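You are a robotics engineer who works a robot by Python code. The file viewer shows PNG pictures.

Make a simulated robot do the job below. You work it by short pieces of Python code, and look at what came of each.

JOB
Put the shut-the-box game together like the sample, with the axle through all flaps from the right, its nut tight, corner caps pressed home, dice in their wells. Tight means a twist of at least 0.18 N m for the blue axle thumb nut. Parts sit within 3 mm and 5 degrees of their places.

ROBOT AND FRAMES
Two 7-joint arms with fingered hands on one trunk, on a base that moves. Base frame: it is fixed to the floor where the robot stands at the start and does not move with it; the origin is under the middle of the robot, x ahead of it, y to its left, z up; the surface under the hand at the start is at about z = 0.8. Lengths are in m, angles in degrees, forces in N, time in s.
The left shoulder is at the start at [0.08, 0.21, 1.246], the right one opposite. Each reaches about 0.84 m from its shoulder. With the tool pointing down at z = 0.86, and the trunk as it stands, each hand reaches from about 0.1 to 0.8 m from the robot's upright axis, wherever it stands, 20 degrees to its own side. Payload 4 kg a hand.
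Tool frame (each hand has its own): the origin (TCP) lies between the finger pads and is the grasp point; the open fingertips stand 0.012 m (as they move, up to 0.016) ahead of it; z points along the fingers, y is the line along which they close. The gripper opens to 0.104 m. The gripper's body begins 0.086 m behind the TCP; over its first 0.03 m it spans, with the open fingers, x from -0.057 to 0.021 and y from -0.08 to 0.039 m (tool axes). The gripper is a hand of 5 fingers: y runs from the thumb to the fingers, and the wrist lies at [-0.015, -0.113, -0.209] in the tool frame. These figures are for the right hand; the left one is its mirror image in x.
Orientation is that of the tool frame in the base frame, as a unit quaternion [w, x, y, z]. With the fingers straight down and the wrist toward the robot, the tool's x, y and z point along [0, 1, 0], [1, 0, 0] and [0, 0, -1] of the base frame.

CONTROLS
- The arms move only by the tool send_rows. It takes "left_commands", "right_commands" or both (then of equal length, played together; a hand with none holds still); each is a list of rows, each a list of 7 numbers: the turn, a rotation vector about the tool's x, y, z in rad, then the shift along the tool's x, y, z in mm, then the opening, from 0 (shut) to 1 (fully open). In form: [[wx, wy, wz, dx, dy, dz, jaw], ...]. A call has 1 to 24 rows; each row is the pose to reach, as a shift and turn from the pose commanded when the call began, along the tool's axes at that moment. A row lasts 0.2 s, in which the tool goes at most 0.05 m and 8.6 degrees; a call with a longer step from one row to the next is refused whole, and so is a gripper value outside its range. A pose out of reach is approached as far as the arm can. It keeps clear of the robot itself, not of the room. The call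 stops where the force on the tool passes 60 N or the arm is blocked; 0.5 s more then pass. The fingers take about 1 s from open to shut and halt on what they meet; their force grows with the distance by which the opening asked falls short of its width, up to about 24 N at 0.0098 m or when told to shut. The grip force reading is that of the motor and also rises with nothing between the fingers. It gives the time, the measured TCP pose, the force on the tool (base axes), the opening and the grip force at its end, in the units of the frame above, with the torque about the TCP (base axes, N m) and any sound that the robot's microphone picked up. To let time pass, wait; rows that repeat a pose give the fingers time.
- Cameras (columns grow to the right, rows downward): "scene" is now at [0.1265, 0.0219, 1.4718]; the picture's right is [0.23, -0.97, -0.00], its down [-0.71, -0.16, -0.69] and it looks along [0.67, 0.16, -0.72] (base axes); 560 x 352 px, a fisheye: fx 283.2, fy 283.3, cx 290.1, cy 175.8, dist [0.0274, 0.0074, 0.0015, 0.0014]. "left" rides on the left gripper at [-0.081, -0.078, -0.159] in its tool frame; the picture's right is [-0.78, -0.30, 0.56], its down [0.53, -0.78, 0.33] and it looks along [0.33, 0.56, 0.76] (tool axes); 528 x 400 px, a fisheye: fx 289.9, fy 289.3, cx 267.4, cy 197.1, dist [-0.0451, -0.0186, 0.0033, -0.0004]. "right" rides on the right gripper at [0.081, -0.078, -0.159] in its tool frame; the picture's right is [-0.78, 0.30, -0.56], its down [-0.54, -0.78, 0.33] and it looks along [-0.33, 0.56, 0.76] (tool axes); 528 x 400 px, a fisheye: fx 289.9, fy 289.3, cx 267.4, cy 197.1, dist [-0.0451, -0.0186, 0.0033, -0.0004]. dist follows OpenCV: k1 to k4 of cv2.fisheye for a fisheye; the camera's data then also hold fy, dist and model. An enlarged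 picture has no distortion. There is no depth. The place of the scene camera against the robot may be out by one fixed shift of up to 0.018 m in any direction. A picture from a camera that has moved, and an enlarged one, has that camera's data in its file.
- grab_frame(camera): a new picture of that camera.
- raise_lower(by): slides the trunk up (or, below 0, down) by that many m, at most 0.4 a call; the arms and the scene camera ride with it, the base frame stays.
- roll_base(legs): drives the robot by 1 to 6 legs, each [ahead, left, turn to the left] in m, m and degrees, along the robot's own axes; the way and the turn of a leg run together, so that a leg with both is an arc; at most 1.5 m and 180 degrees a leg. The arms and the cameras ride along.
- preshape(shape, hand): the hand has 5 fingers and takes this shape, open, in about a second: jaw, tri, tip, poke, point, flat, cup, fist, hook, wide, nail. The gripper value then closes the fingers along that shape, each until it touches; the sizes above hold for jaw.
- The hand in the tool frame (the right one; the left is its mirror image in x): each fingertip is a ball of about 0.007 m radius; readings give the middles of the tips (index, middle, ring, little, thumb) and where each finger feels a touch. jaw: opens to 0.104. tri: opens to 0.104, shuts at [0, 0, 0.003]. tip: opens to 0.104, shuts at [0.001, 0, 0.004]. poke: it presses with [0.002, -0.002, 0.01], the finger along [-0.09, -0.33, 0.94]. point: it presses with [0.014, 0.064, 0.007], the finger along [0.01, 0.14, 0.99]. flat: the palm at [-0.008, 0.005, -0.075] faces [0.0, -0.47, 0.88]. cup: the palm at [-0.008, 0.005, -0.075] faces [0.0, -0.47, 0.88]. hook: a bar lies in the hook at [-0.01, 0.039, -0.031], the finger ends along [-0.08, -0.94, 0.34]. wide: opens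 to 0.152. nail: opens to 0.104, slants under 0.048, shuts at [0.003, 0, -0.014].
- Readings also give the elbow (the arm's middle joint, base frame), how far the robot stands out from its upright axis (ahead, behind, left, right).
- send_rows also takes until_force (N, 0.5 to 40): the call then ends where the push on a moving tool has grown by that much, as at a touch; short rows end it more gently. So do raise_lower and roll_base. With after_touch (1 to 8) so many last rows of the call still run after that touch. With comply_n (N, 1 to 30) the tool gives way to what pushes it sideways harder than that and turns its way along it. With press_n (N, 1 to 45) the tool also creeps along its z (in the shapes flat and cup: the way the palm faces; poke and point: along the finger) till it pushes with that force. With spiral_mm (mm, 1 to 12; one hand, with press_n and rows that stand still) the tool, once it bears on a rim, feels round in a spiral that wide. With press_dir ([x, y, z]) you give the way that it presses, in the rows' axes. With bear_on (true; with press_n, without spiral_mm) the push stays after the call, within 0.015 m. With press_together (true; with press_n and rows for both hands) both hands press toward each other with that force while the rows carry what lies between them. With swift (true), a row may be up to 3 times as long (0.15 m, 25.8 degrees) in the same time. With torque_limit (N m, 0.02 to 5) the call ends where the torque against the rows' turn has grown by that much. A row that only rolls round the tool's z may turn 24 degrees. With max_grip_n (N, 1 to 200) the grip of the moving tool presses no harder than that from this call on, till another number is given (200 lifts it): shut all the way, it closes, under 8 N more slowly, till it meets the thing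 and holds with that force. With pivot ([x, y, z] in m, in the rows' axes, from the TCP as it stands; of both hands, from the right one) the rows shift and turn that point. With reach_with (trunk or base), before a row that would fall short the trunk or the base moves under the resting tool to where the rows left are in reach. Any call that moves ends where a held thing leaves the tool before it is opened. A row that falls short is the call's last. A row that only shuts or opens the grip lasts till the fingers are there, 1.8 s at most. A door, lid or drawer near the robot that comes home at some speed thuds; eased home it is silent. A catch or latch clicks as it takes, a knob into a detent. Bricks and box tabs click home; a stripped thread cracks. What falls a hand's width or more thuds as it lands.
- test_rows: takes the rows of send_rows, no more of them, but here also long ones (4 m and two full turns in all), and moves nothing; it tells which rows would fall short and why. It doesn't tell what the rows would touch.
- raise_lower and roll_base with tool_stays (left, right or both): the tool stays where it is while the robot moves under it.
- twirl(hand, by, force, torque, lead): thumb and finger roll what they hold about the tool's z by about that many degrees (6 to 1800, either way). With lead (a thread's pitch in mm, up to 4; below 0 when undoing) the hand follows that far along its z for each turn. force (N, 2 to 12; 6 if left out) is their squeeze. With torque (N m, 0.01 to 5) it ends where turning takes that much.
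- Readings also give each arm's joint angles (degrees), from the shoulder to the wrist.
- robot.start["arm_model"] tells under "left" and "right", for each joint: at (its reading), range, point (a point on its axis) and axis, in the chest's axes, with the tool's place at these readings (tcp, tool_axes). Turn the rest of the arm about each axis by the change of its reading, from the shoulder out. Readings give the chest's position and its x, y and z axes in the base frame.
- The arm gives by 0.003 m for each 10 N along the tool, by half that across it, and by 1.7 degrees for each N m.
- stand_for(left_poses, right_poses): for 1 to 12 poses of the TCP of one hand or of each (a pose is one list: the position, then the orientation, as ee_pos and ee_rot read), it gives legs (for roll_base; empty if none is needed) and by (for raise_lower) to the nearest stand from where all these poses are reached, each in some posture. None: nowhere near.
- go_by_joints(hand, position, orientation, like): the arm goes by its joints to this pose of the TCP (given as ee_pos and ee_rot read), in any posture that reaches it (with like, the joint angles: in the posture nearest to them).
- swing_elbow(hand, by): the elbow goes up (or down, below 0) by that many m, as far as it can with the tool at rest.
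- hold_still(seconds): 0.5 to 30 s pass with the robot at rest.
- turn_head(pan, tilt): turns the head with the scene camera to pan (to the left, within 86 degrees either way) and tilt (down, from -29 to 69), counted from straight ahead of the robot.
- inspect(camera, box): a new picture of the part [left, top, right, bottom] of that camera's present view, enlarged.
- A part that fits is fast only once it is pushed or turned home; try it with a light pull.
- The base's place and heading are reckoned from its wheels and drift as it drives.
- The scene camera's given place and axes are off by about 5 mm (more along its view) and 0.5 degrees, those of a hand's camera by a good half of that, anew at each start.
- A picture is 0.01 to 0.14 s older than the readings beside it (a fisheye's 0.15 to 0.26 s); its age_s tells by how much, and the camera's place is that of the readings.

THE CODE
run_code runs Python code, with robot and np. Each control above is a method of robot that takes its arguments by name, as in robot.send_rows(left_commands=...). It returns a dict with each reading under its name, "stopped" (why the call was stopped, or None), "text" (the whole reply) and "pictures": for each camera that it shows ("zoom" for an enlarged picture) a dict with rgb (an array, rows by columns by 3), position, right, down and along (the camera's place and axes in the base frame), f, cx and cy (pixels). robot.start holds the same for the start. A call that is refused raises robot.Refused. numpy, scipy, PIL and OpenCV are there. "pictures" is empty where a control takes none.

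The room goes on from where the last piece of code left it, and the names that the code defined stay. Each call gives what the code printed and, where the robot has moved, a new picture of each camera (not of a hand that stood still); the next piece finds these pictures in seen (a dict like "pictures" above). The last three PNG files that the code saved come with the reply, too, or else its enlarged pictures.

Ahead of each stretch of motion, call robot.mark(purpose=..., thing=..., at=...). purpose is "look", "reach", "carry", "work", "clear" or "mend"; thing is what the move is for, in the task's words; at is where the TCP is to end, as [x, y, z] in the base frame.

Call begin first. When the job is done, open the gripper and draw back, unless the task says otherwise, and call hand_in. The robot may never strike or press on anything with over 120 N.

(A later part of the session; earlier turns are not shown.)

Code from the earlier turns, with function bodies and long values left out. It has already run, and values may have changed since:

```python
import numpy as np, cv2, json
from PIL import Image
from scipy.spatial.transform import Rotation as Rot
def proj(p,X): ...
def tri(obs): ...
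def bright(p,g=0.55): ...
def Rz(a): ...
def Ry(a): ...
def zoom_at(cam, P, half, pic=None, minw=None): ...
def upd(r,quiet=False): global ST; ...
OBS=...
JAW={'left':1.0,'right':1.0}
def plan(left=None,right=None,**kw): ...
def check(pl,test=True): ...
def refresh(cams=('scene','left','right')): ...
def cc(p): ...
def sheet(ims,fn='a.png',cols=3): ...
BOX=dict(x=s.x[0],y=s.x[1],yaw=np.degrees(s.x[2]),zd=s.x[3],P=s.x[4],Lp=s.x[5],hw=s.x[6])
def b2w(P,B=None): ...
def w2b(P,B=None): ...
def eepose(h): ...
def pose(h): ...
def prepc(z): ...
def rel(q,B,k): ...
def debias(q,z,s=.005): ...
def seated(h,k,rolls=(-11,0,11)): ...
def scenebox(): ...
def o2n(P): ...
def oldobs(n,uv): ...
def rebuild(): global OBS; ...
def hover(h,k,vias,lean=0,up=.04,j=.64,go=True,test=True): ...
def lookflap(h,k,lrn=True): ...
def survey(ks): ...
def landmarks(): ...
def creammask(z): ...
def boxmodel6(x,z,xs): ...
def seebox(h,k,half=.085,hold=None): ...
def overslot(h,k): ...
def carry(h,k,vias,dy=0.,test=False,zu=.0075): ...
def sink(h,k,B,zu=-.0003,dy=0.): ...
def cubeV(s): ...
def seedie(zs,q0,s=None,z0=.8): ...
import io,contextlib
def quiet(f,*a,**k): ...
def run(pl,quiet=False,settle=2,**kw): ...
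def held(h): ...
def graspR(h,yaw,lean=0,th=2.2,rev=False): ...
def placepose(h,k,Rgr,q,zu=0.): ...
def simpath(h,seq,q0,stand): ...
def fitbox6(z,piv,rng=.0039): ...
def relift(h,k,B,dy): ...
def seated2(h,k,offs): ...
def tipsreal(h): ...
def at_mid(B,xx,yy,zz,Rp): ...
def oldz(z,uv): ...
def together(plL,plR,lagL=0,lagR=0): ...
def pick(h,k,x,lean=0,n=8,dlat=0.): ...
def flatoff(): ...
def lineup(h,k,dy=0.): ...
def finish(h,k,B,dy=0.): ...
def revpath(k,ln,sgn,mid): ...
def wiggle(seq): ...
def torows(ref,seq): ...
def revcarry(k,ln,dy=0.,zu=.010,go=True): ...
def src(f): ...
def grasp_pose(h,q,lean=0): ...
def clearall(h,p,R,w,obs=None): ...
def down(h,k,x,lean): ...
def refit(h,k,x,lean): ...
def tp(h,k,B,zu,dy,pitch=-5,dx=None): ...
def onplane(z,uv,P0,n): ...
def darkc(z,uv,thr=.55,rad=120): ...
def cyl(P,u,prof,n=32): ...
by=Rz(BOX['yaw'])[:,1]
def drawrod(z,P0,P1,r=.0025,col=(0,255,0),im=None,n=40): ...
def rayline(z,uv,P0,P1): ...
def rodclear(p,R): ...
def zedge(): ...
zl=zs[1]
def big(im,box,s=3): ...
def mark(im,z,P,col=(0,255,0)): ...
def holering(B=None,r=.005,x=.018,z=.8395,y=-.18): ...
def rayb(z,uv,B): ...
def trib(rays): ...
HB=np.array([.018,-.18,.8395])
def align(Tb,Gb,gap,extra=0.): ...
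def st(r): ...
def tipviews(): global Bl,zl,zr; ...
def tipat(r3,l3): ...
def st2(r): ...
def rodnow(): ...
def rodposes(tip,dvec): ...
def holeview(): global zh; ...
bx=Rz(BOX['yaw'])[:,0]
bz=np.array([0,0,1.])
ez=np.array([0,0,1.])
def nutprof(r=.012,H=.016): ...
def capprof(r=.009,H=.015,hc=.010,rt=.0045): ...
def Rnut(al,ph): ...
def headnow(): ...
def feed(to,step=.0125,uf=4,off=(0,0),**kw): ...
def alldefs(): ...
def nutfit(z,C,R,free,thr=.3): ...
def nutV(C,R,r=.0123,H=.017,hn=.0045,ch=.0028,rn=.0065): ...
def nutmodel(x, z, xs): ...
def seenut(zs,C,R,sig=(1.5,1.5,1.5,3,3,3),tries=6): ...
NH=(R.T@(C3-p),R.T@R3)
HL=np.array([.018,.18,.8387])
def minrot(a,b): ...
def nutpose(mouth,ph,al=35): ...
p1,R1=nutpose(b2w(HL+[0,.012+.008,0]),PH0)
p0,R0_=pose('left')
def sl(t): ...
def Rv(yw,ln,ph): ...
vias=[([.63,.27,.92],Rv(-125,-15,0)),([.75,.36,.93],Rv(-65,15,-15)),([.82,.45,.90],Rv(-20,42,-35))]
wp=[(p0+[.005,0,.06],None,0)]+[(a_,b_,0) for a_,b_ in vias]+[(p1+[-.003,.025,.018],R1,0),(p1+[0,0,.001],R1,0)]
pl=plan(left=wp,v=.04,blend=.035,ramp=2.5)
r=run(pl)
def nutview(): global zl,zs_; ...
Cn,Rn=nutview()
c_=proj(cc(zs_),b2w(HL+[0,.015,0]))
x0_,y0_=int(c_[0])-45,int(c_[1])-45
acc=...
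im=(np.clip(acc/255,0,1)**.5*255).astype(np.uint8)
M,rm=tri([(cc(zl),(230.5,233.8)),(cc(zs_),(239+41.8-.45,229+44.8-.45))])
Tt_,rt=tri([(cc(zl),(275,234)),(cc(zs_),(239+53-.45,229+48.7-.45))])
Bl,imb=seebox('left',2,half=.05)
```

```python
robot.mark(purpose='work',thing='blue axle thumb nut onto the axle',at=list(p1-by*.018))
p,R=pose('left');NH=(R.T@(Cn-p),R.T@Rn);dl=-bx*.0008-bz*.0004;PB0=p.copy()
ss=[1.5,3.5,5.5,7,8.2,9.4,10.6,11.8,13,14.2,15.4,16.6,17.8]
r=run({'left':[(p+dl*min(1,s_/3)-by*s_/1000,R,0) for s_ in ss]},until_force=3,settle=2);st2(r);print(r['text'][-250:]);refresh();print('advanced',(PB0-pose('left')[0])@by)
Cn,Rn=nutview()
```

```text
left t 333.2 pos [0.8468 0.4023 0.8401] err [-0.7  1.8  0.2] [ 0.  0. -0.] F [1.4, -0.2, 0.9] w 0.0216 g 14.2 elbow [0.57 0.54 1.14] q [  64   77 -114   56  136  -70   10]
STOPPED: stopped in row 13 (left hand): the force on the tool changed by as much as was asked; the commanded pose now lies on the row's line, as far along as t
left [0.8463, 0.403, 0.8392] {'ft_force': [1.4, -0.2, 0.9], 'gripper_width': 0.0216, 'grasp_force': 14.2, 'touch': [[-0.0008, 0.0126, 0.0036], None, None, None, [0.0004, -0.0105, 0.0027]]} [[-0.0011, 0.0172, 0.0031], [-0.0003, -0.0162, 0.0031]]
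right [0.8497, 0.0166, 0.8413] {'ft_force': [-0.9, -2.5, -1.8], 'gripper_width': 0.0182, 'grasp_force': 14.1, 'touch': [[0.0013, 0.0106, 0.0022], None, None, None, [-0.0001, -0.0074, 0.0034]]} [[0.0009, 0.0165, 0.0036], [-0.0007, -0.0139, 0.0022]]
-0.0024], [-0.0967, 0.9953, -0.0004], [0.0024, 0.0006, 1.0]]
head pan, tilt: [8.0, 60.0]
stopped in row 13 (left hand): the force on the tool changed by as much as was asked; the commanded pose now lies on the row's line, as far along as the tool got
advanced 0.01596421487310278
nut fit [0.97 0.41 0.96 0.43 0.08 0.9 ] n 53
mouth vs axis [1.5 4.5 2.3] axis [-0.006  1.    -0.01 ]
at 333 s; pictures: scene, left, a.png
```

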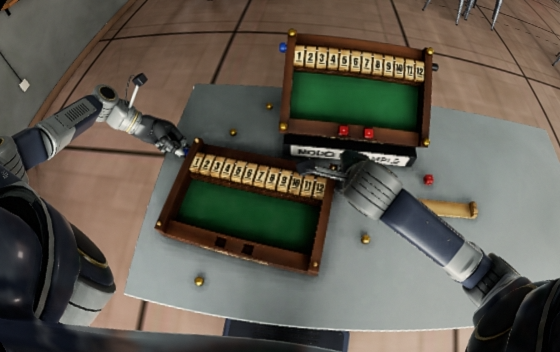

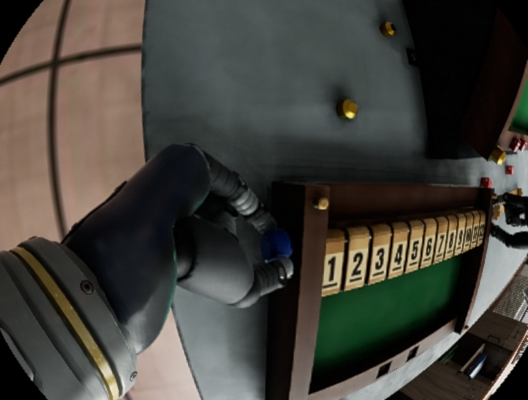

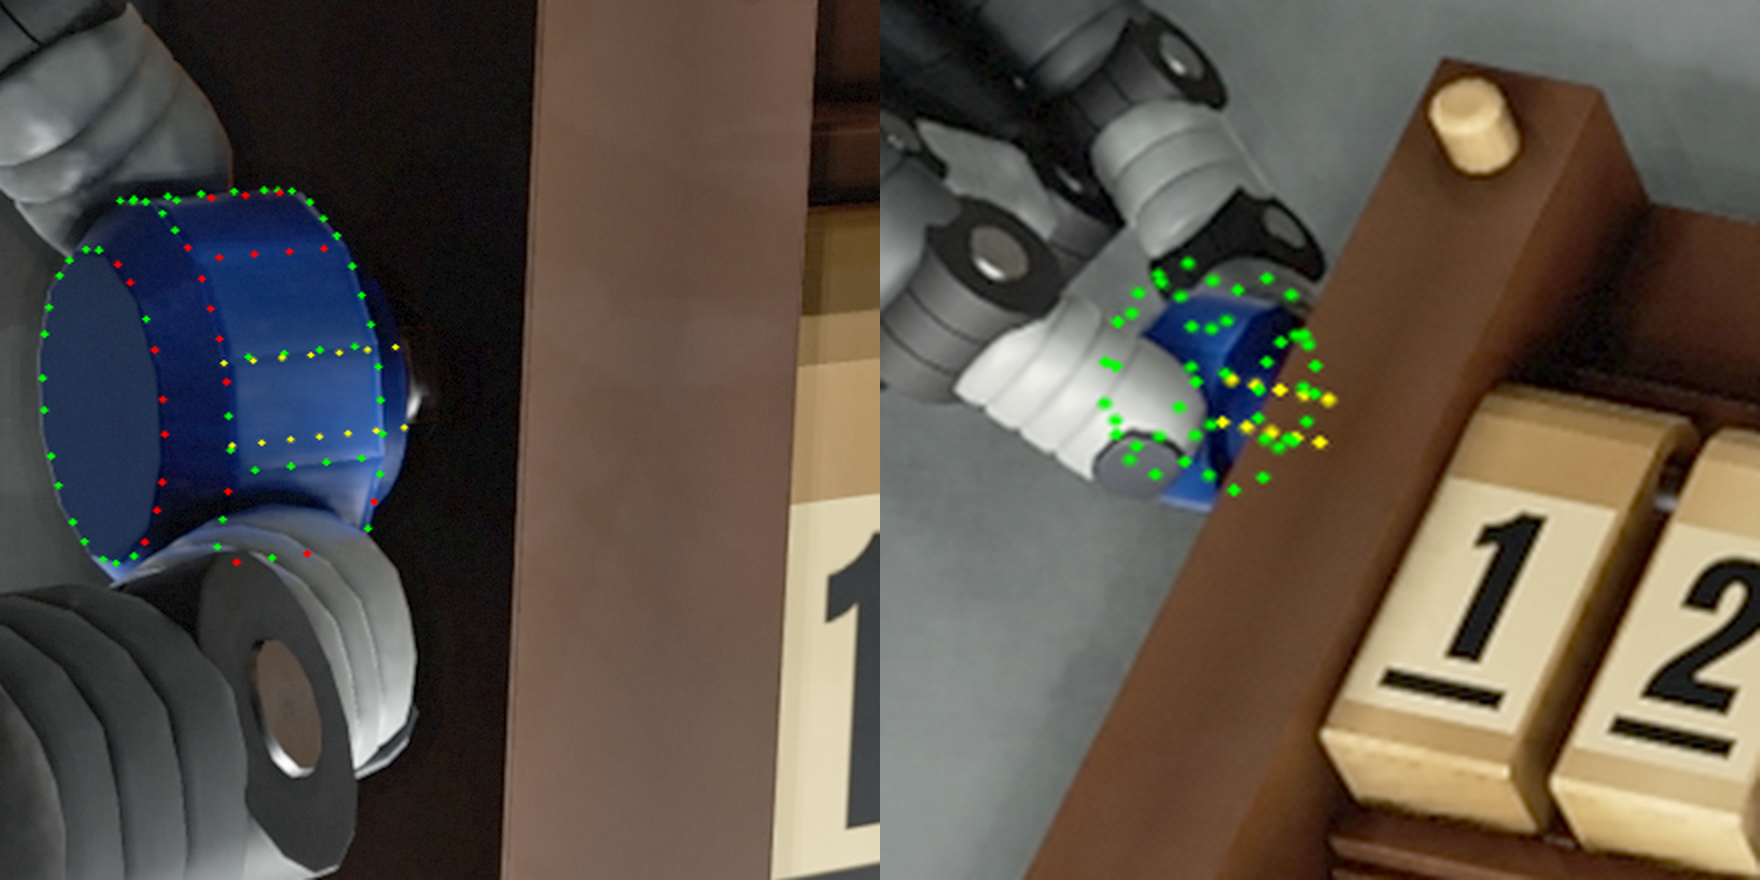

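```python
tP=np.array([-.0003,.0009,.003]);p,R=pose('left');PC=p+R@tP;RA=R.copy()
def nutrow(dph,dal,shift=np.zeros(3)):
    Rr=Rot.from_rotvec(-by*np.radians(dph)).as_matrix()@RA@Ry(-dal);return (PC+shift-Rr@tP,Rr,0)
ts=np.array([.04,.13,.23,.33,.43,.53,.63,.73,.83,.92,.98,1.]);sm=lambda t:np.clip((t-.4)/.6,0,1)
seq=[nutrow(67*t,17*sm(t),(bx*.0005+bz*.0003)*min(1,t*5)) for t in ts];check({'left':seq})
print([min(clearall('left',p_,R_,.024,[o for o in OBS if o[0]=='table']).items(),key=lambda kv:kv[1]) for p_,R_,j in seq][-4:],seq[-1][1][:,2])
robot.mark(purpose='work',thing='blue axle thumb nut: screw on',at=list(seq[-1][0]))
r=run({'left':seq},press_n=3,press_dir=list(map(float,-R.T@by)),torque_limit=.2,settle=2);st2(r);print(r['text'][-300:],r['left_wrist_torque'],r['right_wrist_torque']);refresh()
p,R=pose('left');print('pinch centre moved',np.round((p+R@tP-PC)@Rz(BOX['yaw'])*1000,1))
zl=zoom_at('left',PC,.03);zs_=zoom_at('scene',PC+by*.04,.05);sheet([bright(zl,.5),bright(zs_,.6)])
```

```text
left rows 12 clearance ((3, 'curl', 'table'), 11)
   every row is in reach
left fingertips at the last pose, as now bent (base frame): [[0.861, 0.401, 0.846], [0.836, 0.461, 0.847], [0.84, 0.473, 0.834], [0.842, 0.483, 0.825], [0.83, 0.4, 0.833]]
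[('curl', (9, 'table')), ('curl', (6, 'table')), ('curl', (4, 'table')), ('curl', (3, 'table'))] [ 0.1573 -0.9455 -0.2849]
left t 336.2 pos [0.8453 0.4025 0.8393] err [-0.5 -0.1  0.5] [ 0.1 -0.3  0.3] F [0.8, 4.3, -0.2] w 0.0221 g 14.1 elbow [0.48 0.46 0.98] q [ 82  42 -86  45 145 -81 -58]
left [0.8445, 0.4028, 0.8379] {'ft_force': [0.8, 4.3, -0.2], 'mean force': [0.05, 3.99, -0.32], 'gripper_width': 0.0221, 'grasp_force': 14.1, 'touch': [[-0.0002, 0.0147, 0.0032], None, None, None, [0.0003, -0.0097, 0.0019]]} [[-0.0003, 0.0182, 0.0038], [-0.001, -0.0145, 0.0025]]
right [0.8499, 0.0166, 0.8413] {'ft_force': [-0.3, -3.9, -0.5], 'mean force': [-0.17, -3.44, -1.17], 'gripper_width': 0.0182, 'grasp_force': 14.4, 'touch': [[0.0004, 0.0105, 0.0029], None, None, None, [0.0003, -0.0077, 0.0031]]} [[0.0006, 0.0147, 0.0046], [-0.0007, -0.0139, 0.0022]]
30.0, -170.0]
trunk travel left (down, up): [-0.574, 0.266]
robot x, y, heading: [0.427, 0.0464, 5.7]
stands out: [0.493, 0.27, 0.582, 0.429]
chest position: [0.4292, 0.0467, 1.1985]
chest axes: [[0.9953, 0.0967, -0.002], [-0.0967, 0.9953, -0.0009], [0.0019, 0.0011, 1.0]]
head pan, tilt: [8.0, 60.0] [0.03, 0.03, 0.03] [-0.02, -0.03, -0.03]
pinch centre moved [-0.  -0.1  0.8]
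at 336 s; pictures: scene, left, a.png
```

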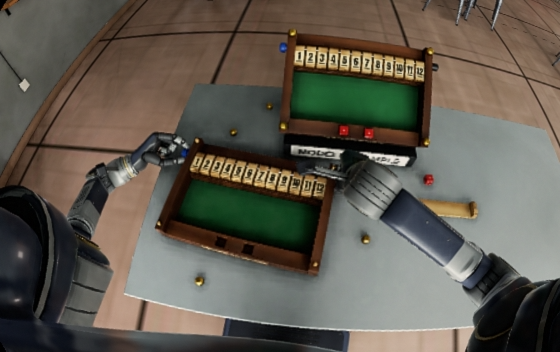

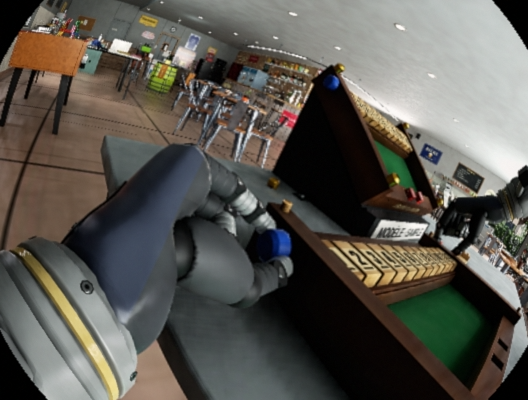

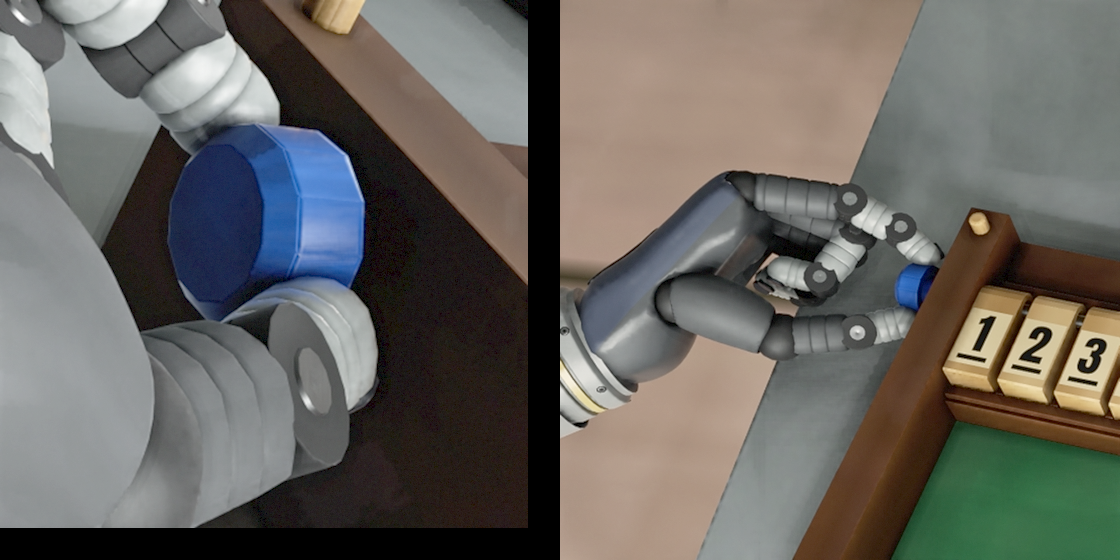

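```python
p,R=pose('left');r=run({'left':[(p+by*.0009,R,0)]},settle=0)
def nutstate(ang0=0,y0=.003):
    refresh(['left']);z=zoom_at('left',b2w(HL+[0,.012,0]),.03);best=None
    for a_ in(0,10,20):
        R0n=Rot.from_rotvec(-by*np.radians(a_)).as_matrix()@np.c_[bx,-bz,by]
        s_=io.StringIO()
        with contextlib.redirect_stdout(s_):C,Rn_,ims=seenut([z],b2w(HL+[.001,y0,.001]),R0n,sig=(1.2,1.5,.3,.3,6,.3),tries=4)
        n=int(s_.getvalue().split()[-1])
        if best is None or n>best[0]:best=(n,C,Rn_,ims)
    n,C,Rn_,ims=best;ang=np.degrees(np.arctan2(Rn_[:,0]@bz,Rn_[:,0]@bx))%30;print('mouth',np.round((w2b(C)-HL)*1000,2),'facet angle',round(ang,1),'n',n,'hand',np.round((w2b(pose('left')[0])-HL)*1000,1));return ims[0],z
im0,z0=nutstate()
r=upd(robot.twirl(hand='left',by=360,force=6,torque=.06));print(r['text'])
im1,z1=nutstate();sheet([im0,im1])
```

```text
left t 336.9 pos [0.8453 0.4029 0.8393] err [ 0.1 -0.5 -0.1] [-0.  0. -0.] F [0.3, 3.0, 0.1] w 0.0221 g 14.2 elbow [0.48 0.46 0.97] q [ 82  42 -84  45 143 -82 -57]
mouth [0.43 5.03 0.9 ] facet angle 8.8 n 52 hand [-0.9 17.9  0.6]
clock: 361.2
left_ee_pos: [0.8442, 0.4006, 0.838]
left_ee_rot: [0.525, 0.631, 0.495, -0.286]
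left_ft_force: [-0.3, -0.1, 1.0]
left_wrist_torque: [-0.04, 0.02, 0.03]
left_gripper_width: 0.0335
left_grasp_force: 0.1
left_shape: tip
left_fingertips: [[-0.002, 0.0217, 0.0029], [0.0085, -0.0027, -0.051], [0.0249, -0.0053, -0.0589], [0.037, -0.0075, -0.0665], [0.0009, -0.0198, 0.0016]]
left_joint angles: [81.5, 41.9, -83.8, 45.3, 143.4, -81.7, -57.0]
left_elbow: [0.4772, 0.4611, 0.9753]
right_ee_pos: [0.8498, 0.0162, 0.8413]
right_ee_rot: [-0.036, 0.713, 0.7, 0.035]
right_ft_force: [1.0, -3.0, -1.9]
right_wrist_torque: [0.0, 0.02, -0.02]
right_gripper_width: 0.0187
right_grasp_force: 14.0
right_shape: tip
right_fingertips: [[0.0016, 0.0153, 0.0028], [-0.0081, -0.0026, -0.0591], [-0.0259, -0.0047, -0.066], [-0.037, -0.0052, -0.0709], [0.0012, -0.0142, 0.0008]]
right_touch: [[0.0008, 0.0112, 0.0031], -, -, -, [0.0007, -0.0091, 0.0032]]
right_joint angles: [47.5, 36.4, -99.1, 114.5, 4.4, -86.2, 69.7]
right_elbow: [0.6487, -0.2927, 0.9611]
trunk travel left (down, up): [-0.574, 0.266]
robot x, y, heading: [0.427, 0.0464, 5.6]
stands out: [0.494, 0.27, 0.581, 0.429]
chest position: [0.4293, 0.0461, 1.1982]
chest axes: [[0.9953, 0.0966, -0.002], [-0.0966, 0.9953, -0.0003], [0.002, 0.0005, 1.0]]
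head pan, tilt: [8.0, 60.0]
fingers rolled: 354.0
strokes: 12
mouth [-1.43  2.7   1.14] facet angle 2.1 n 63 hand [-1.2 13.7  0.5]
at 361 s; pictures: scene, left, a.png
```

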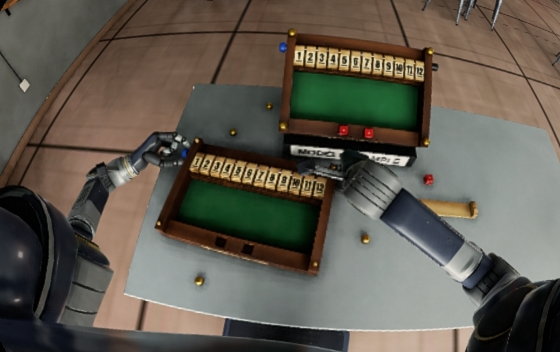

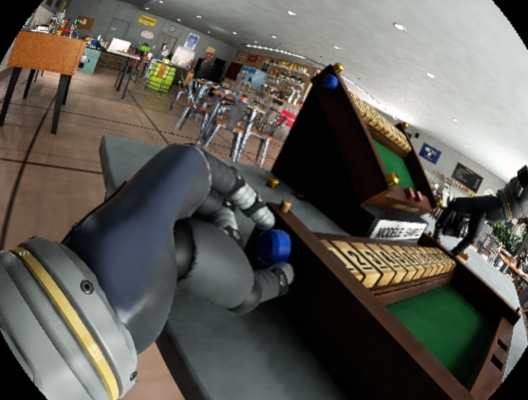

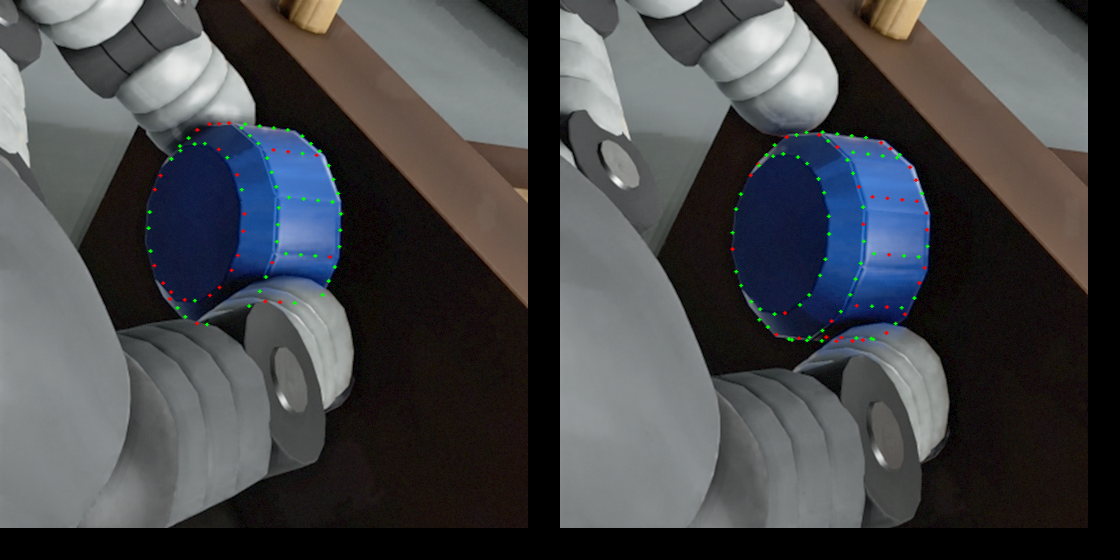

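```python
r=upd(robot.twirl(hand='left',by=900,force=7,torque=.07,lead=.4));print(r['text'][r['text'].index('head pan'):]);st2(r)
im2,z2=nutstate();zs_=zoom_at('scene',PC,.02);sheet([im1,im2,bright(zs_,.6)])
```

```text
head pan, tilt: [8.0, 60.0]
fingers rolled: 720.0
strokes: 21
stopped: the twist at the wrist rose to the torque asked for
left [0.844, 0.4002, 0.8379] {'ft_force': [0.7, -0.7, 0.0], 'mean force': [0.18, -0.17, 0.57], 'gripper_width': 0.0272, 'grasp_force': 0.0} [[-0.0065, 0.0217, 0.0041], [0.0061, -0.0199, 0.0033]]
right [0.8496, 0.0169, 0.8413] {'ft_force': [0.8, -1.7, -1.6], 'mean force': [0.5, -2.97, -1.14], 'gripper_width': 0.0184, 'grasp_force': 13.9, 'touch': [[0.0009, 0.0104, 0.0019], None, None, None, [-0.0002, -0.0084, 0.0029]]} [[0.0007, 0.0153, 0.0033], [0.0003, -0.0138, 0.0018]]
mouth [0.33 0.53 0.98] facet angle 24.3 n 33 hand [-1.3 13.2  0.3]
at 405 s; pictures: scene, left, a.png
```

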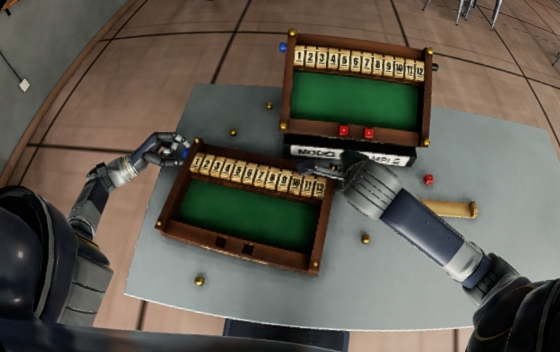

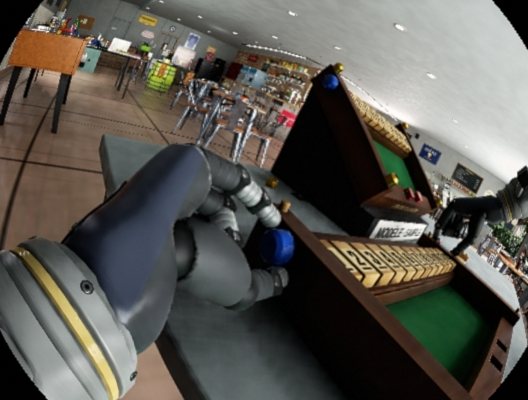

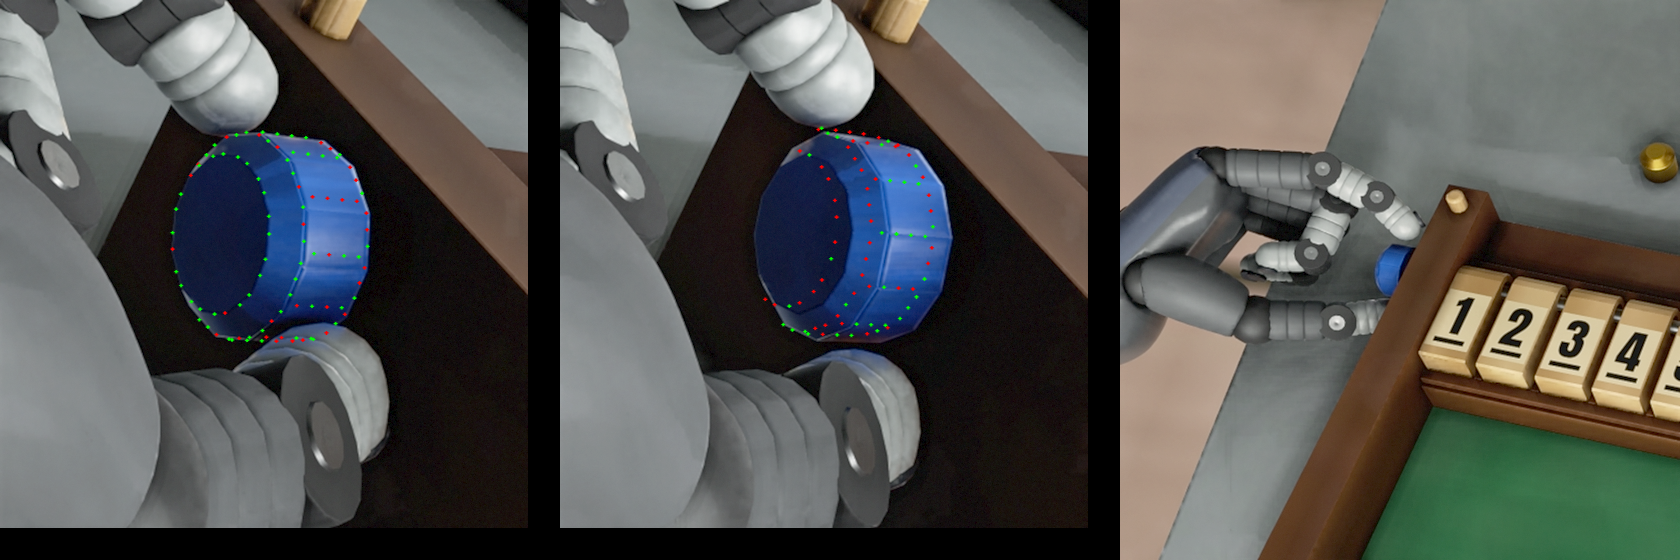

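```python
best=None
for y0 in(-.003,-.0015,0):
  for a_ in(0,10,20):
    R0n=Rot.from_rotvec(-by*np.radians(a_)).as_matrix()@np.c_[bx,-bz,by];s_=io.StringIO()
    with contextlib.redirect_stdout(s_):C,Rn_,ims=seenut([z2],b2w(HL+[0,y0,.001]),R0n,sig=(1.2,1.5,.5,.3,6,.3),tries=3)
    n=int(s_.getvalue().split()[-1])
    if best is None or n>best[0]:best=(n,C,Rn_,ims)
n,C,Rn_,ims=best;p,R=pose('left');print(n,np.round((w2b(C)-HL)*1000,1),'pinch from mouth',np.round((w2b(p+R@tP)-w2b(C))*1000,1),'angle',np.degrees(np.arctan2(Rn_[:,0]@bz,Rn_[:,0]@bx))%30)
im=ims[0].copy();mark(im,z2,b2w([[x_,.18,.8523] for x_ in np.linspace(-.01,.06,15)]),(255,255,0));mark(im,z2,cyl(b2w([.049,.17,.8523]),ez,[(0,.004)],12),(255,255,0))
Image.fromarray(big(im,(0,0,528,528),2)).save('a.png');CN=C
```

```text
77 [-1.9  0.1  1.8] pinch from mouth [ 1.7 10.2 -1.7] angle 22.852562374612447
at 405 s; pictures: a.png
```

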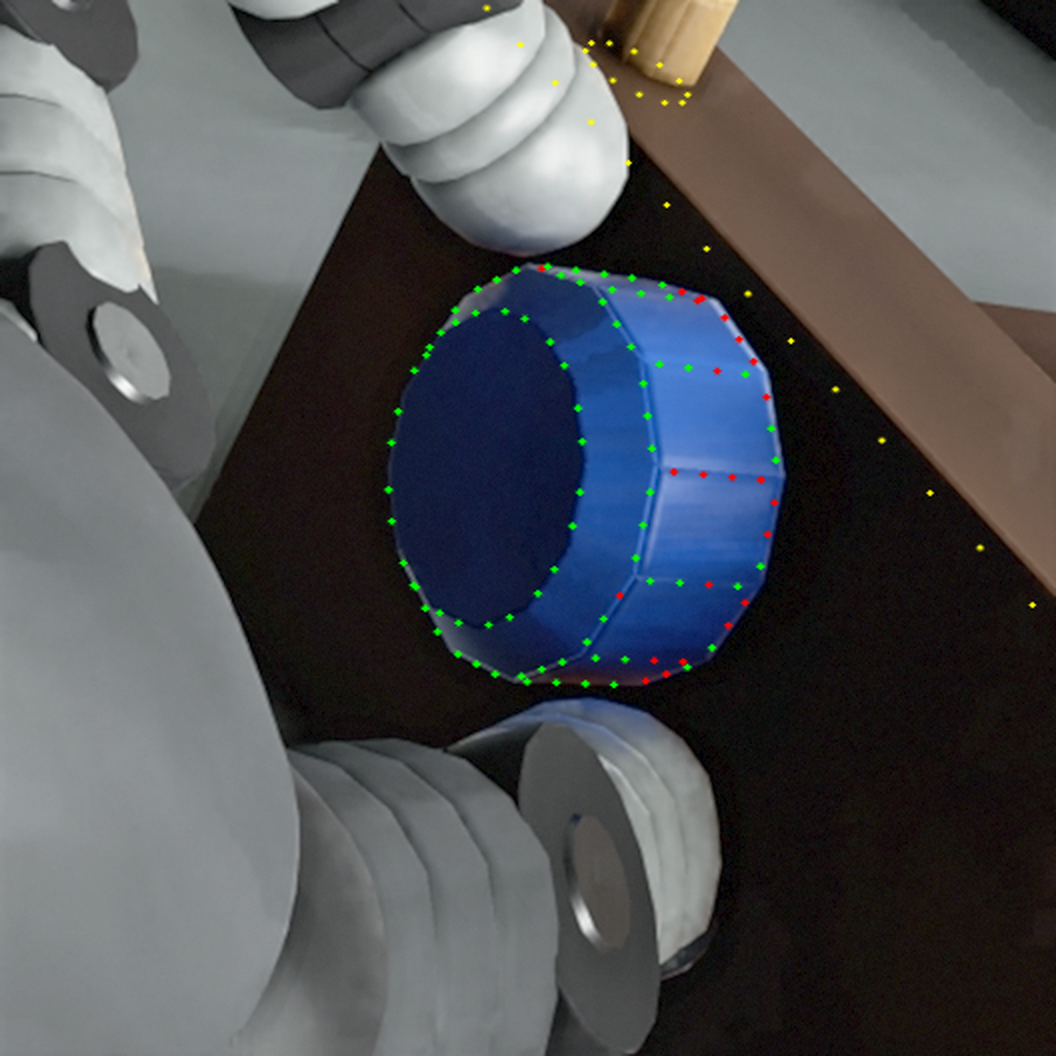

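```python
p,R=pose('left');RA=R.copy();pm=(p+eepose('left')[0])/2
PC=p+R@tP+bx*(-.0006)+bz*.0006
phnow=np.degrees(np.arctan2(R[:,1]@bz,R[:,1]@bx));print('pinch angle',phnow,'axial tilt',np.degrees(np.arcsin(R[:,1]@by)))
dph=-52-phnow;ts=np.array([.04,.13,.24,.35,.46,.57,.68,.79,.89,.97,1.])
seq=[(*nutrow(dph*t,-24*min(1,t*1.3),by*.002*np.sin(np.pi*t))[:2],.33) for t in ts];check({'left':seq})
print([min(clearall('left',p_,R_,.034,[o for o in OBS if o[0]=='table']).values())[0] for p_,R_,j in seq])
robot.mark(purpose='work',thing='blue axle thumb nut: tighten',at=list(seq[-1][0]))
JAW['left']=.27;r=run({'left':seq});st2(r)
p,R=pose('left');zl=zoom_at('left',PC,.03);best=None
for y0 in(-.002,0,.002):
    R0n=Rot.from_rotvec(-by*np.radians(22.9)).as_matrix()@np.c_[bx,-bz,by];s_=io.StringIO()
    with contextlib.redirect_stdout(s_):C,Rn_,ims=seenut([zl],b2w(HL+[0,y0,.001]),R0n,sig=(1.2,1.5,.6,.3,3,.3),tries=4)
    n=int(s_.getvalue().split()[-1])
    if best is None or n>best[0]:best=(n,C,Rn_,ims)
n,C,Rn_,ims=best;print(n,np.round((w2b(C)-HL)*1000,1),'pinch from mouth',np.round((w2b(p+R@tP)-w2b(C))*1000,1),'angle',np.degrees(np.arctan2(Rn_[:,0]@bz,Rn_[:,0]@bx))%30)
im=ims[0].copy();mark(im,zl,b2w([[x_,.18,.8523] for x_ in np.linspace(-.01,.06,15)]),(255,255,0));refresh(['scene']);zs_=zoom_at('scene',PC,.02)
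Image.fromarray(np.hstack([big(im,(44,44,484,484),2),big(bright(zs_,.6),(170,170,390,390),4)])).save('a.png')
```

```text
pinch angle 22.174546483195265 axial tilt 1.7494547785579717
left rows 11 clearance ((0, 'tip', 'wall'), 0)
   every row is in reach
left fingertips at the last pose, as now bent (base frame): [[0.861, 0.394, 0.825], [0.864, 0.444, 0.863], [0.857, 0.46, 0.862], [0.852, 0.473, 0.859], [0.829, 0.401, 0.853]]
[5, 9, 14, 18, 19, 20, 21, 21, 17, 15, 14]
Traceback (most recent call last):
  File "code195", line 8, in <module>
    JAW['left']=.27;r=run({'left':seq});st2(r)
                      ~~~^^^^^^^^^^^^^^
  File "code91", line 5, in run
    return _run2({h:list(s)+[s[-1]]*settle for h,s in pl.items()},quiet=quiet,**kw)
  File "code47", line 15, in run
    r=_run(pl,quiet=True,**kw);refresh(['left','right'])
  File "code19", line 49, in run
    r=upd(robot.send_rows(**{h+'_commands':torows(ref[h],pl[h][a_:b_]) for h in pl},**kw))
          ~~~~~~~~~~~~~~~^^^^^^^^^^^^^^^^^^^^^^^^^^^^^^^^^^^^^^^^^^^^^^^^^^^^^^^^^^^^^^^^
Refused: row 3 steps farther than a row can; nothing moved
at 405 s; pictures: scene
```

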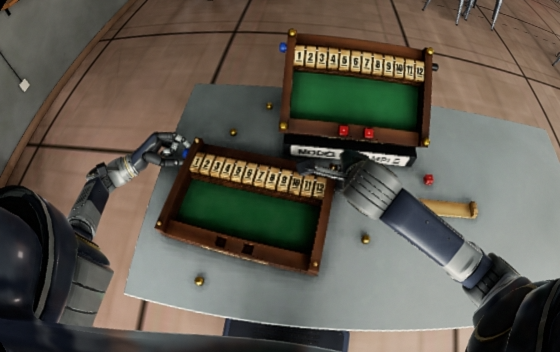

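```python
ts=np.array([.04,.12,.215,.31,.405,.5,.6,.7,.8,.9,.97,1.])
seq=[(*nutrow(dph*t,-24*min(1,t*1.3),by*.002*np.sin(np.pi*t))[:2],.33) for t in ts]
r=run({'left':seq});st2(r)
def nutlook(ang=22.9):
    global zl
    p,R=pose('left');zl=zoom_at('left',PC,.03);best=None
    for y0 in(-.002,0,.002):
        R0n=Rot.from_rotvec(-by*np.radians(ang)).as_matrix()@np.c_[bx,-bz,by];s_=io.StringIO()
        with contextlib.redirect_stdout(s_):C,Rn_,ims=seenut([zl],b2w(HL+[0,y0,.001]),R0n,sig=(1.2,1.5,.6,.3,5,.3),tries=4)
        n=int(s_.getvalue().split()[-1])
        if best is None or n>best[0]:best=(n,C,Rn_,ims)
    n,C,Rn_,ims=best;print(n,np.round((w2b(C)-HL)*1000,1),'pinch from mouth',np.round((w2b(p+R@tP)-w2b(C))*1000,1),'angle',np.degrees(np.arctan2(Rn_[:,0]@bz,Rn_[:,0]@bx))%30)
    im=ims[0].copy();mark(im,zl,b2w([[x_,.18,.8523] for x_ in np.linspace(-.01,.06,15)]),(255,255,0));refresh(['scene']);zs_=zoom_at('scene',PC,.02)
    Image.fromarray(np.hstack([big(im,(44,44,484,484),2),big(bright(zs_,.6),(170,170,390,390),4)])).save('a.png');return C
C=nutlook()
```

```text
left t 408.1 pos [0.847  0.399  0.8421] err [0.6 1.2 0.8] [-0.  -0.1 -0.1] F [-1.0, 0.1, -0.6] w 0.0336 g 0.1 elbow [0.59 0.53 1.12] q [  60   74 -104   53  120  -80   18]
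left [0.847, 0.4008, 0.8422] {'ft_force': [-1.0, 0.1, -0.6], 'mean force': [-0.17, -0.11, -0.52], 'gripper_width': 0.0336, 'grasp_force': 0.1} [[-0.0005, 0.0239, 0.0039], [0.0, -0.0245, 0.0031]]
right [0.8496, 0.017, 0.8414] {'ft_force': [0.8, -1.6, -1.9], 'mean force': [0.75, -1.23, -1.12], 'gripper_width': 0.0184, 'grasp_force': 14.2, 'touch': [[0.0006, 0.0108, 0.0031], None, None, None, [0.0, -0.0092, 0.0032]]} [[0.0007, 0.0153, 0.0033], [0.0003, -0.0138, 0.0018]]
63 [ 1.4 -0.5  1.3] pinch from mouth [-1.6 12.1  0.2] angle 24.320010323811434
at 408 s; pictures: scene, left, a.png
```

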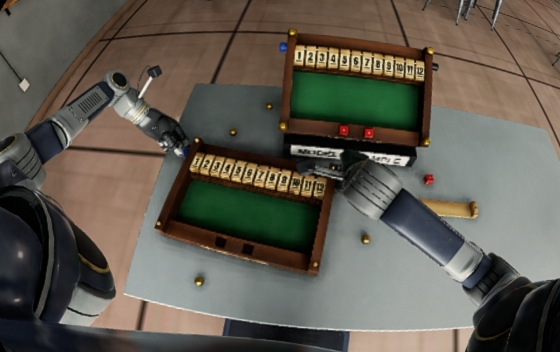

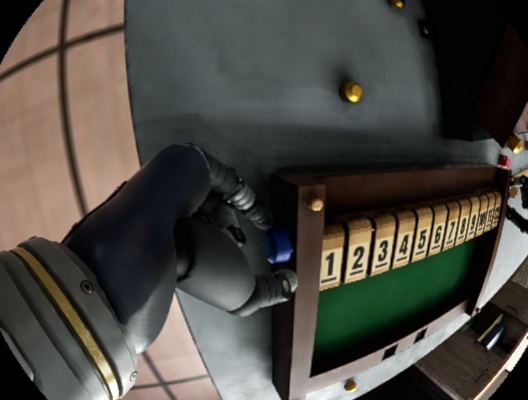

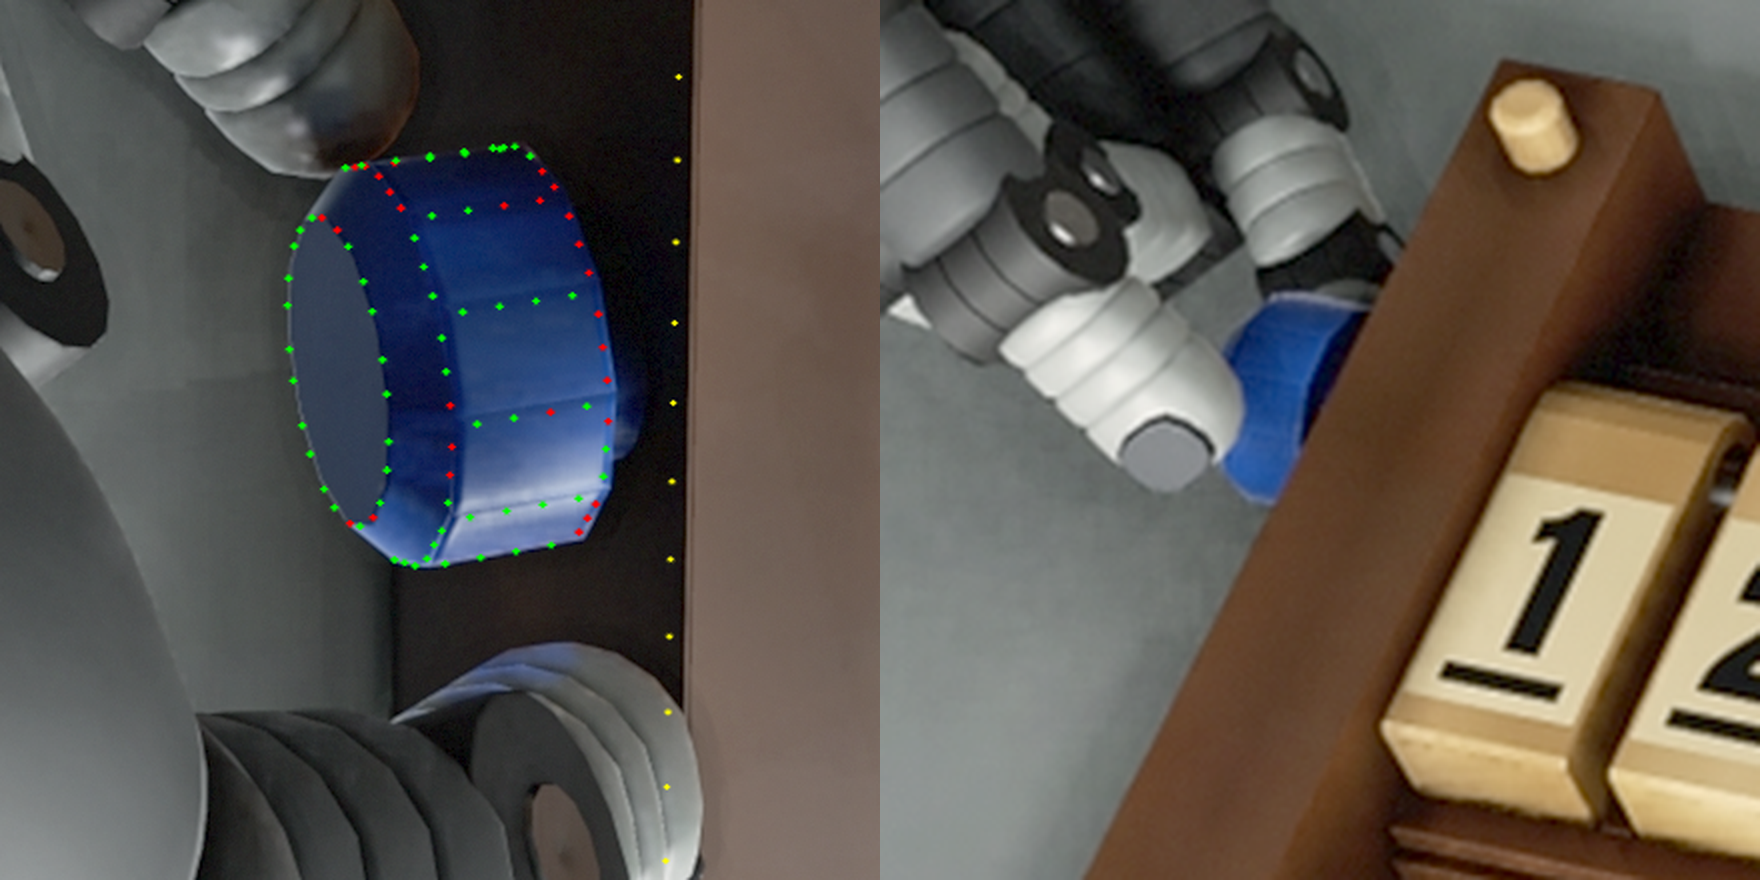

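```python
p,R=pose('left');dT=R.T@(bx*.0014-by*.0012-bz*.0002)*1000;z7=[0,0,0,0,0,0,0]
r=upd(robot.send_rows(left_commands=[[0,0,0,*dT,.28],[0,0,0,*dT,0]],right_commands=[z7,z7],max_grip_n=200));JAW['left']=0.;refresh();st2(r);print(r['left_wrist_torque'],r['right_wrist_torque'])
C=nutlook(24)
```

```text
left [0.8466, 0.3978, 0.842] {'ft_force': [0.1, -1.0, 0.4], 'gripper_width': 0.0224, 'grasp_force': 23.9, 'touch': [[-0.0005, 0.0127, 0.0027], None, None, None, [-0.0002, -0.0105, 0.0018]]} [[0.0001, 0.0169, 0.0026], [0.0, -0.0146, 0.0023]]
right [0.8499, 0.0171, 0.841] {'ft_force': [0.5, -1.2, -0.8], 'gripper_width': 0.0161, 'grasp_force': 23.9, 'touch': [[-0.0002, 0.0111, 0.0031], None, None, None, [0.0003, -0.0081, 0.0034]]} [[0.0007, 0.0153, 0.0033], [0.0001, -0.0128, 0.0016]]
[0.05, -0.09, 0.0] [0.01, -0.03, 0.01]
55 [1.2 1.6 1.1] pinch from mouth [-0.7  9.6 -0.2] angle 24.93975060136103
at 409 s; pictures: scene, left, a.png
```

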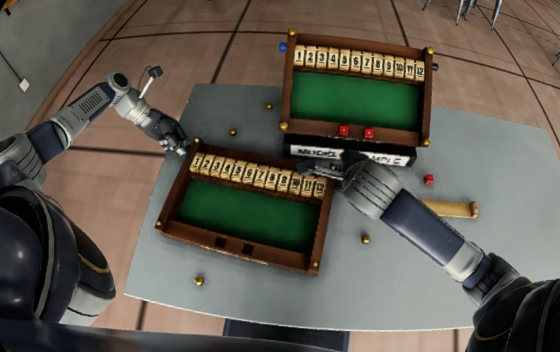

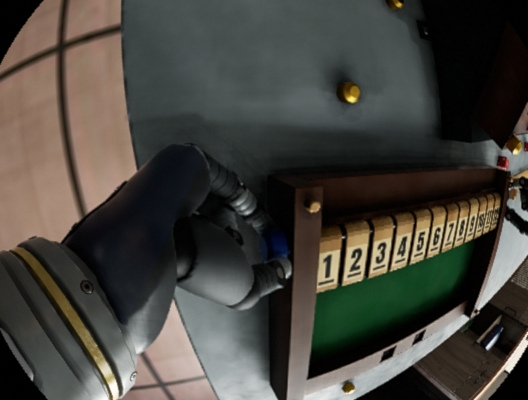

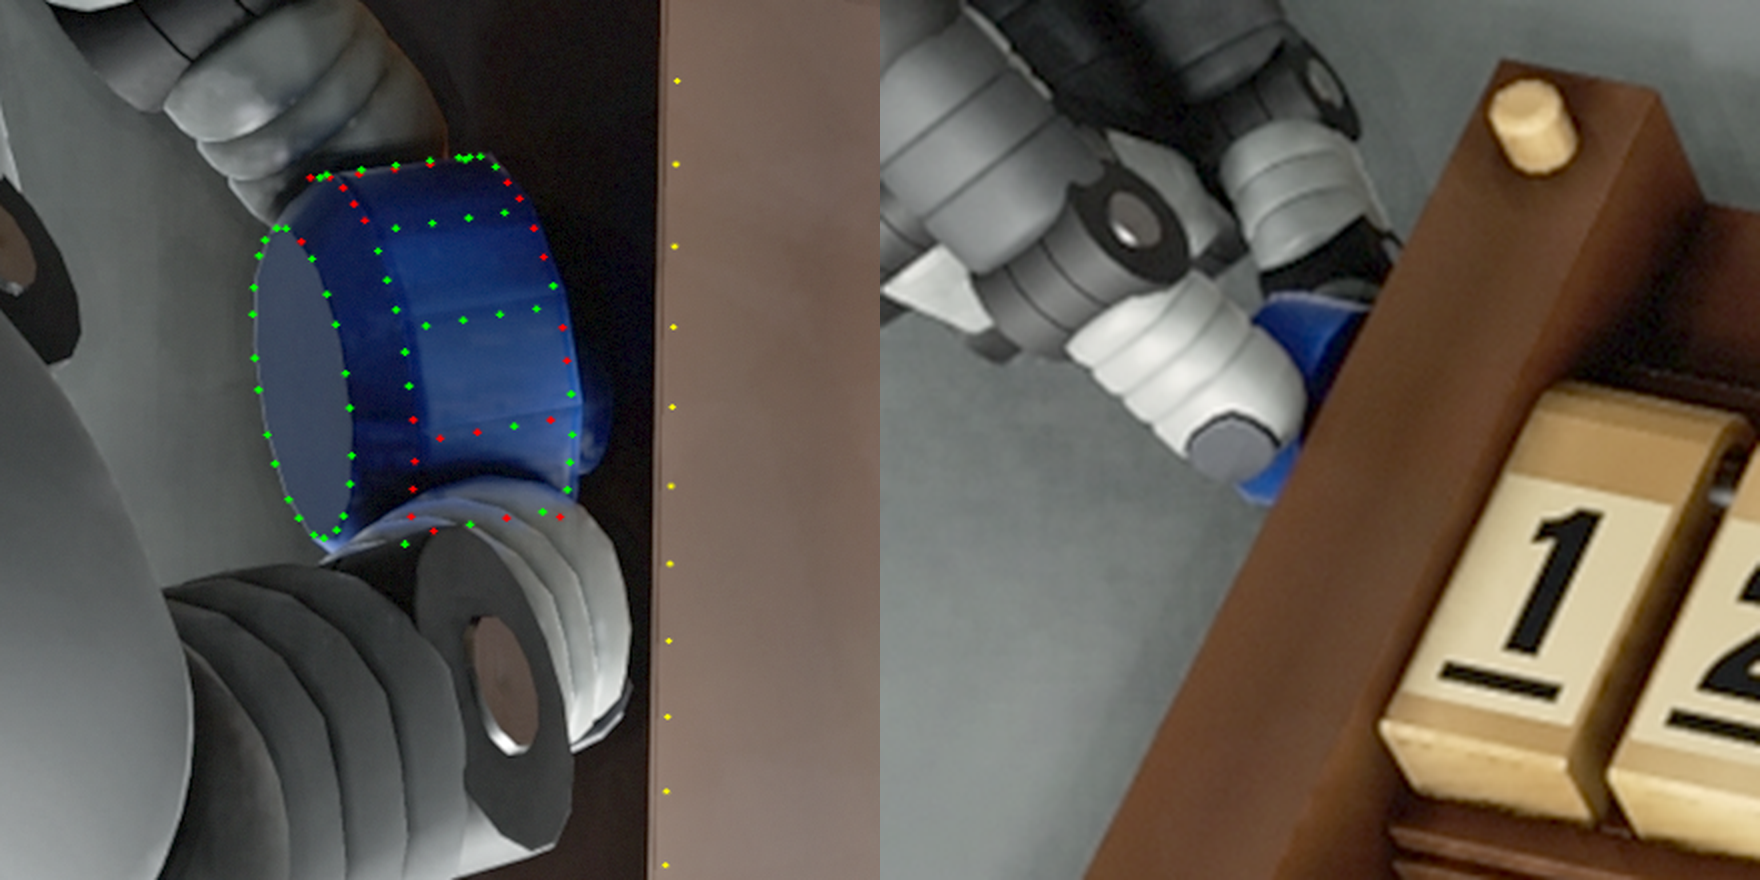

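```python
g=robot.grab_frame(camera='left');print([k for k in g if k!='pictures']);print(g['text'][:600])
t=robot.test_rows(left_commands=[[0,0,0,0,0,0,0]]);print([k for k in t if k!='pictures'])
```

```text
['stopped', 'text', 'taken']
taken
['stopped', 'text', 'every row is in reach', 'left fingertips at the last pose, as now bent (base frame)']
at 409 s; pictures: scene
```

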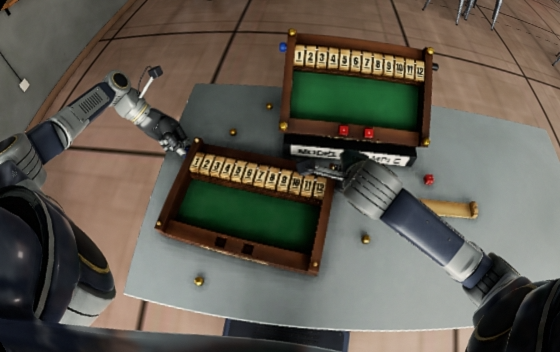

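```python
p,R=pose('left');RA=R.copy();tP=np.array([0,.001,.0025]);PC=p+R@tP;PHA=np.degrees(np.arctan2(R[:,1]@bz,R[:,1]@bx))
seq=[nutrow(a_,0) for a_ in np.r_[2,np.arange(6,91,4.)]];check({'left':seq})
r=run({'left':seq},torque_limit=.30,settle=1);st2(r);print('torque L',r['left_wrist_torque'],'R',r['right_wrist_torque'],r['text'][r['text'].index('head pan'):])
p,R=pose('left');print('turned',np.degrees(np.arctan2(R[:,1]@bz,R[:,1]@bx))-PHA)
refresh();sheet([bright(zoom_at('left',PC,.03),.5),bright(zoom_at('right',b2w(HB-[0,.01,0]),.03),.5),bright(zoom_at('scene',PC,.02),.6)])
```

```text
left rows 23 clearance ((2, 'tip', 'wall'), 0)
   every row is in reach
left fingertips at the last pose, as now bent (base frame): [[0.86, 0.397, 0.849], [0.821, 0.443, 0.861], [0.823, 0.461, 0.853], [0.824, 0.473, 0.849], [0.834, 0.397, 0.83]]
left t 412.1 pos [0.8451 0.3983 0.8415] err [-0.1 -0.3  1.3] [-0.9 67.2 -0.4] F [-1.0, 0.6, 0.5] w 0.0214 g 23.6 elbow [0.51 0.55 1.1 ] q [  75   69 -101   69  116  -65    6]
STOPPED: stopped in row 7 (left hand): the torque grew by the amount asked; the commanded pose is now the measured one
left [0.8454, 0.3989, 0.8415] {'ft_force': [-1.0, 0.6, 0.5], 'gripper_width': 0.0214, 'grasp_force': 23.6, 'touch': [[-0.0004, 0.0131, 0.0031], None, None, None, [-0.0021, -0.0098, 0.0024]]} [[0.0003, 0.018, 0.0035], [-0.0021, -0.014, 0.0019]]
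right [0.8499, 0.0172, 0.8411] {'ft_force': [0.1, -0.5, -1.0], 'gripper_width': 0.016, 'grasp_force': 23.4, 'touch': [[0.0, 0.0107, 0.0032], None, None, None, [0.0002, -0.0077, 0.0029]]} [[0.0007, 0.0153, 0.0033], [0.0006, -0.0132, 0.0032]]
torque L [0.05, 0.14, -0.02] R [0.01, 0.01, 0.04] head pan, tilt: [8.0, 60.0]
stopped in row 7 (left hand): the torque grew by the amount asked; the commanded pose is now the measured one
turned 22.758379688135257
at 412 s; pictures: scene, left, a.png
```

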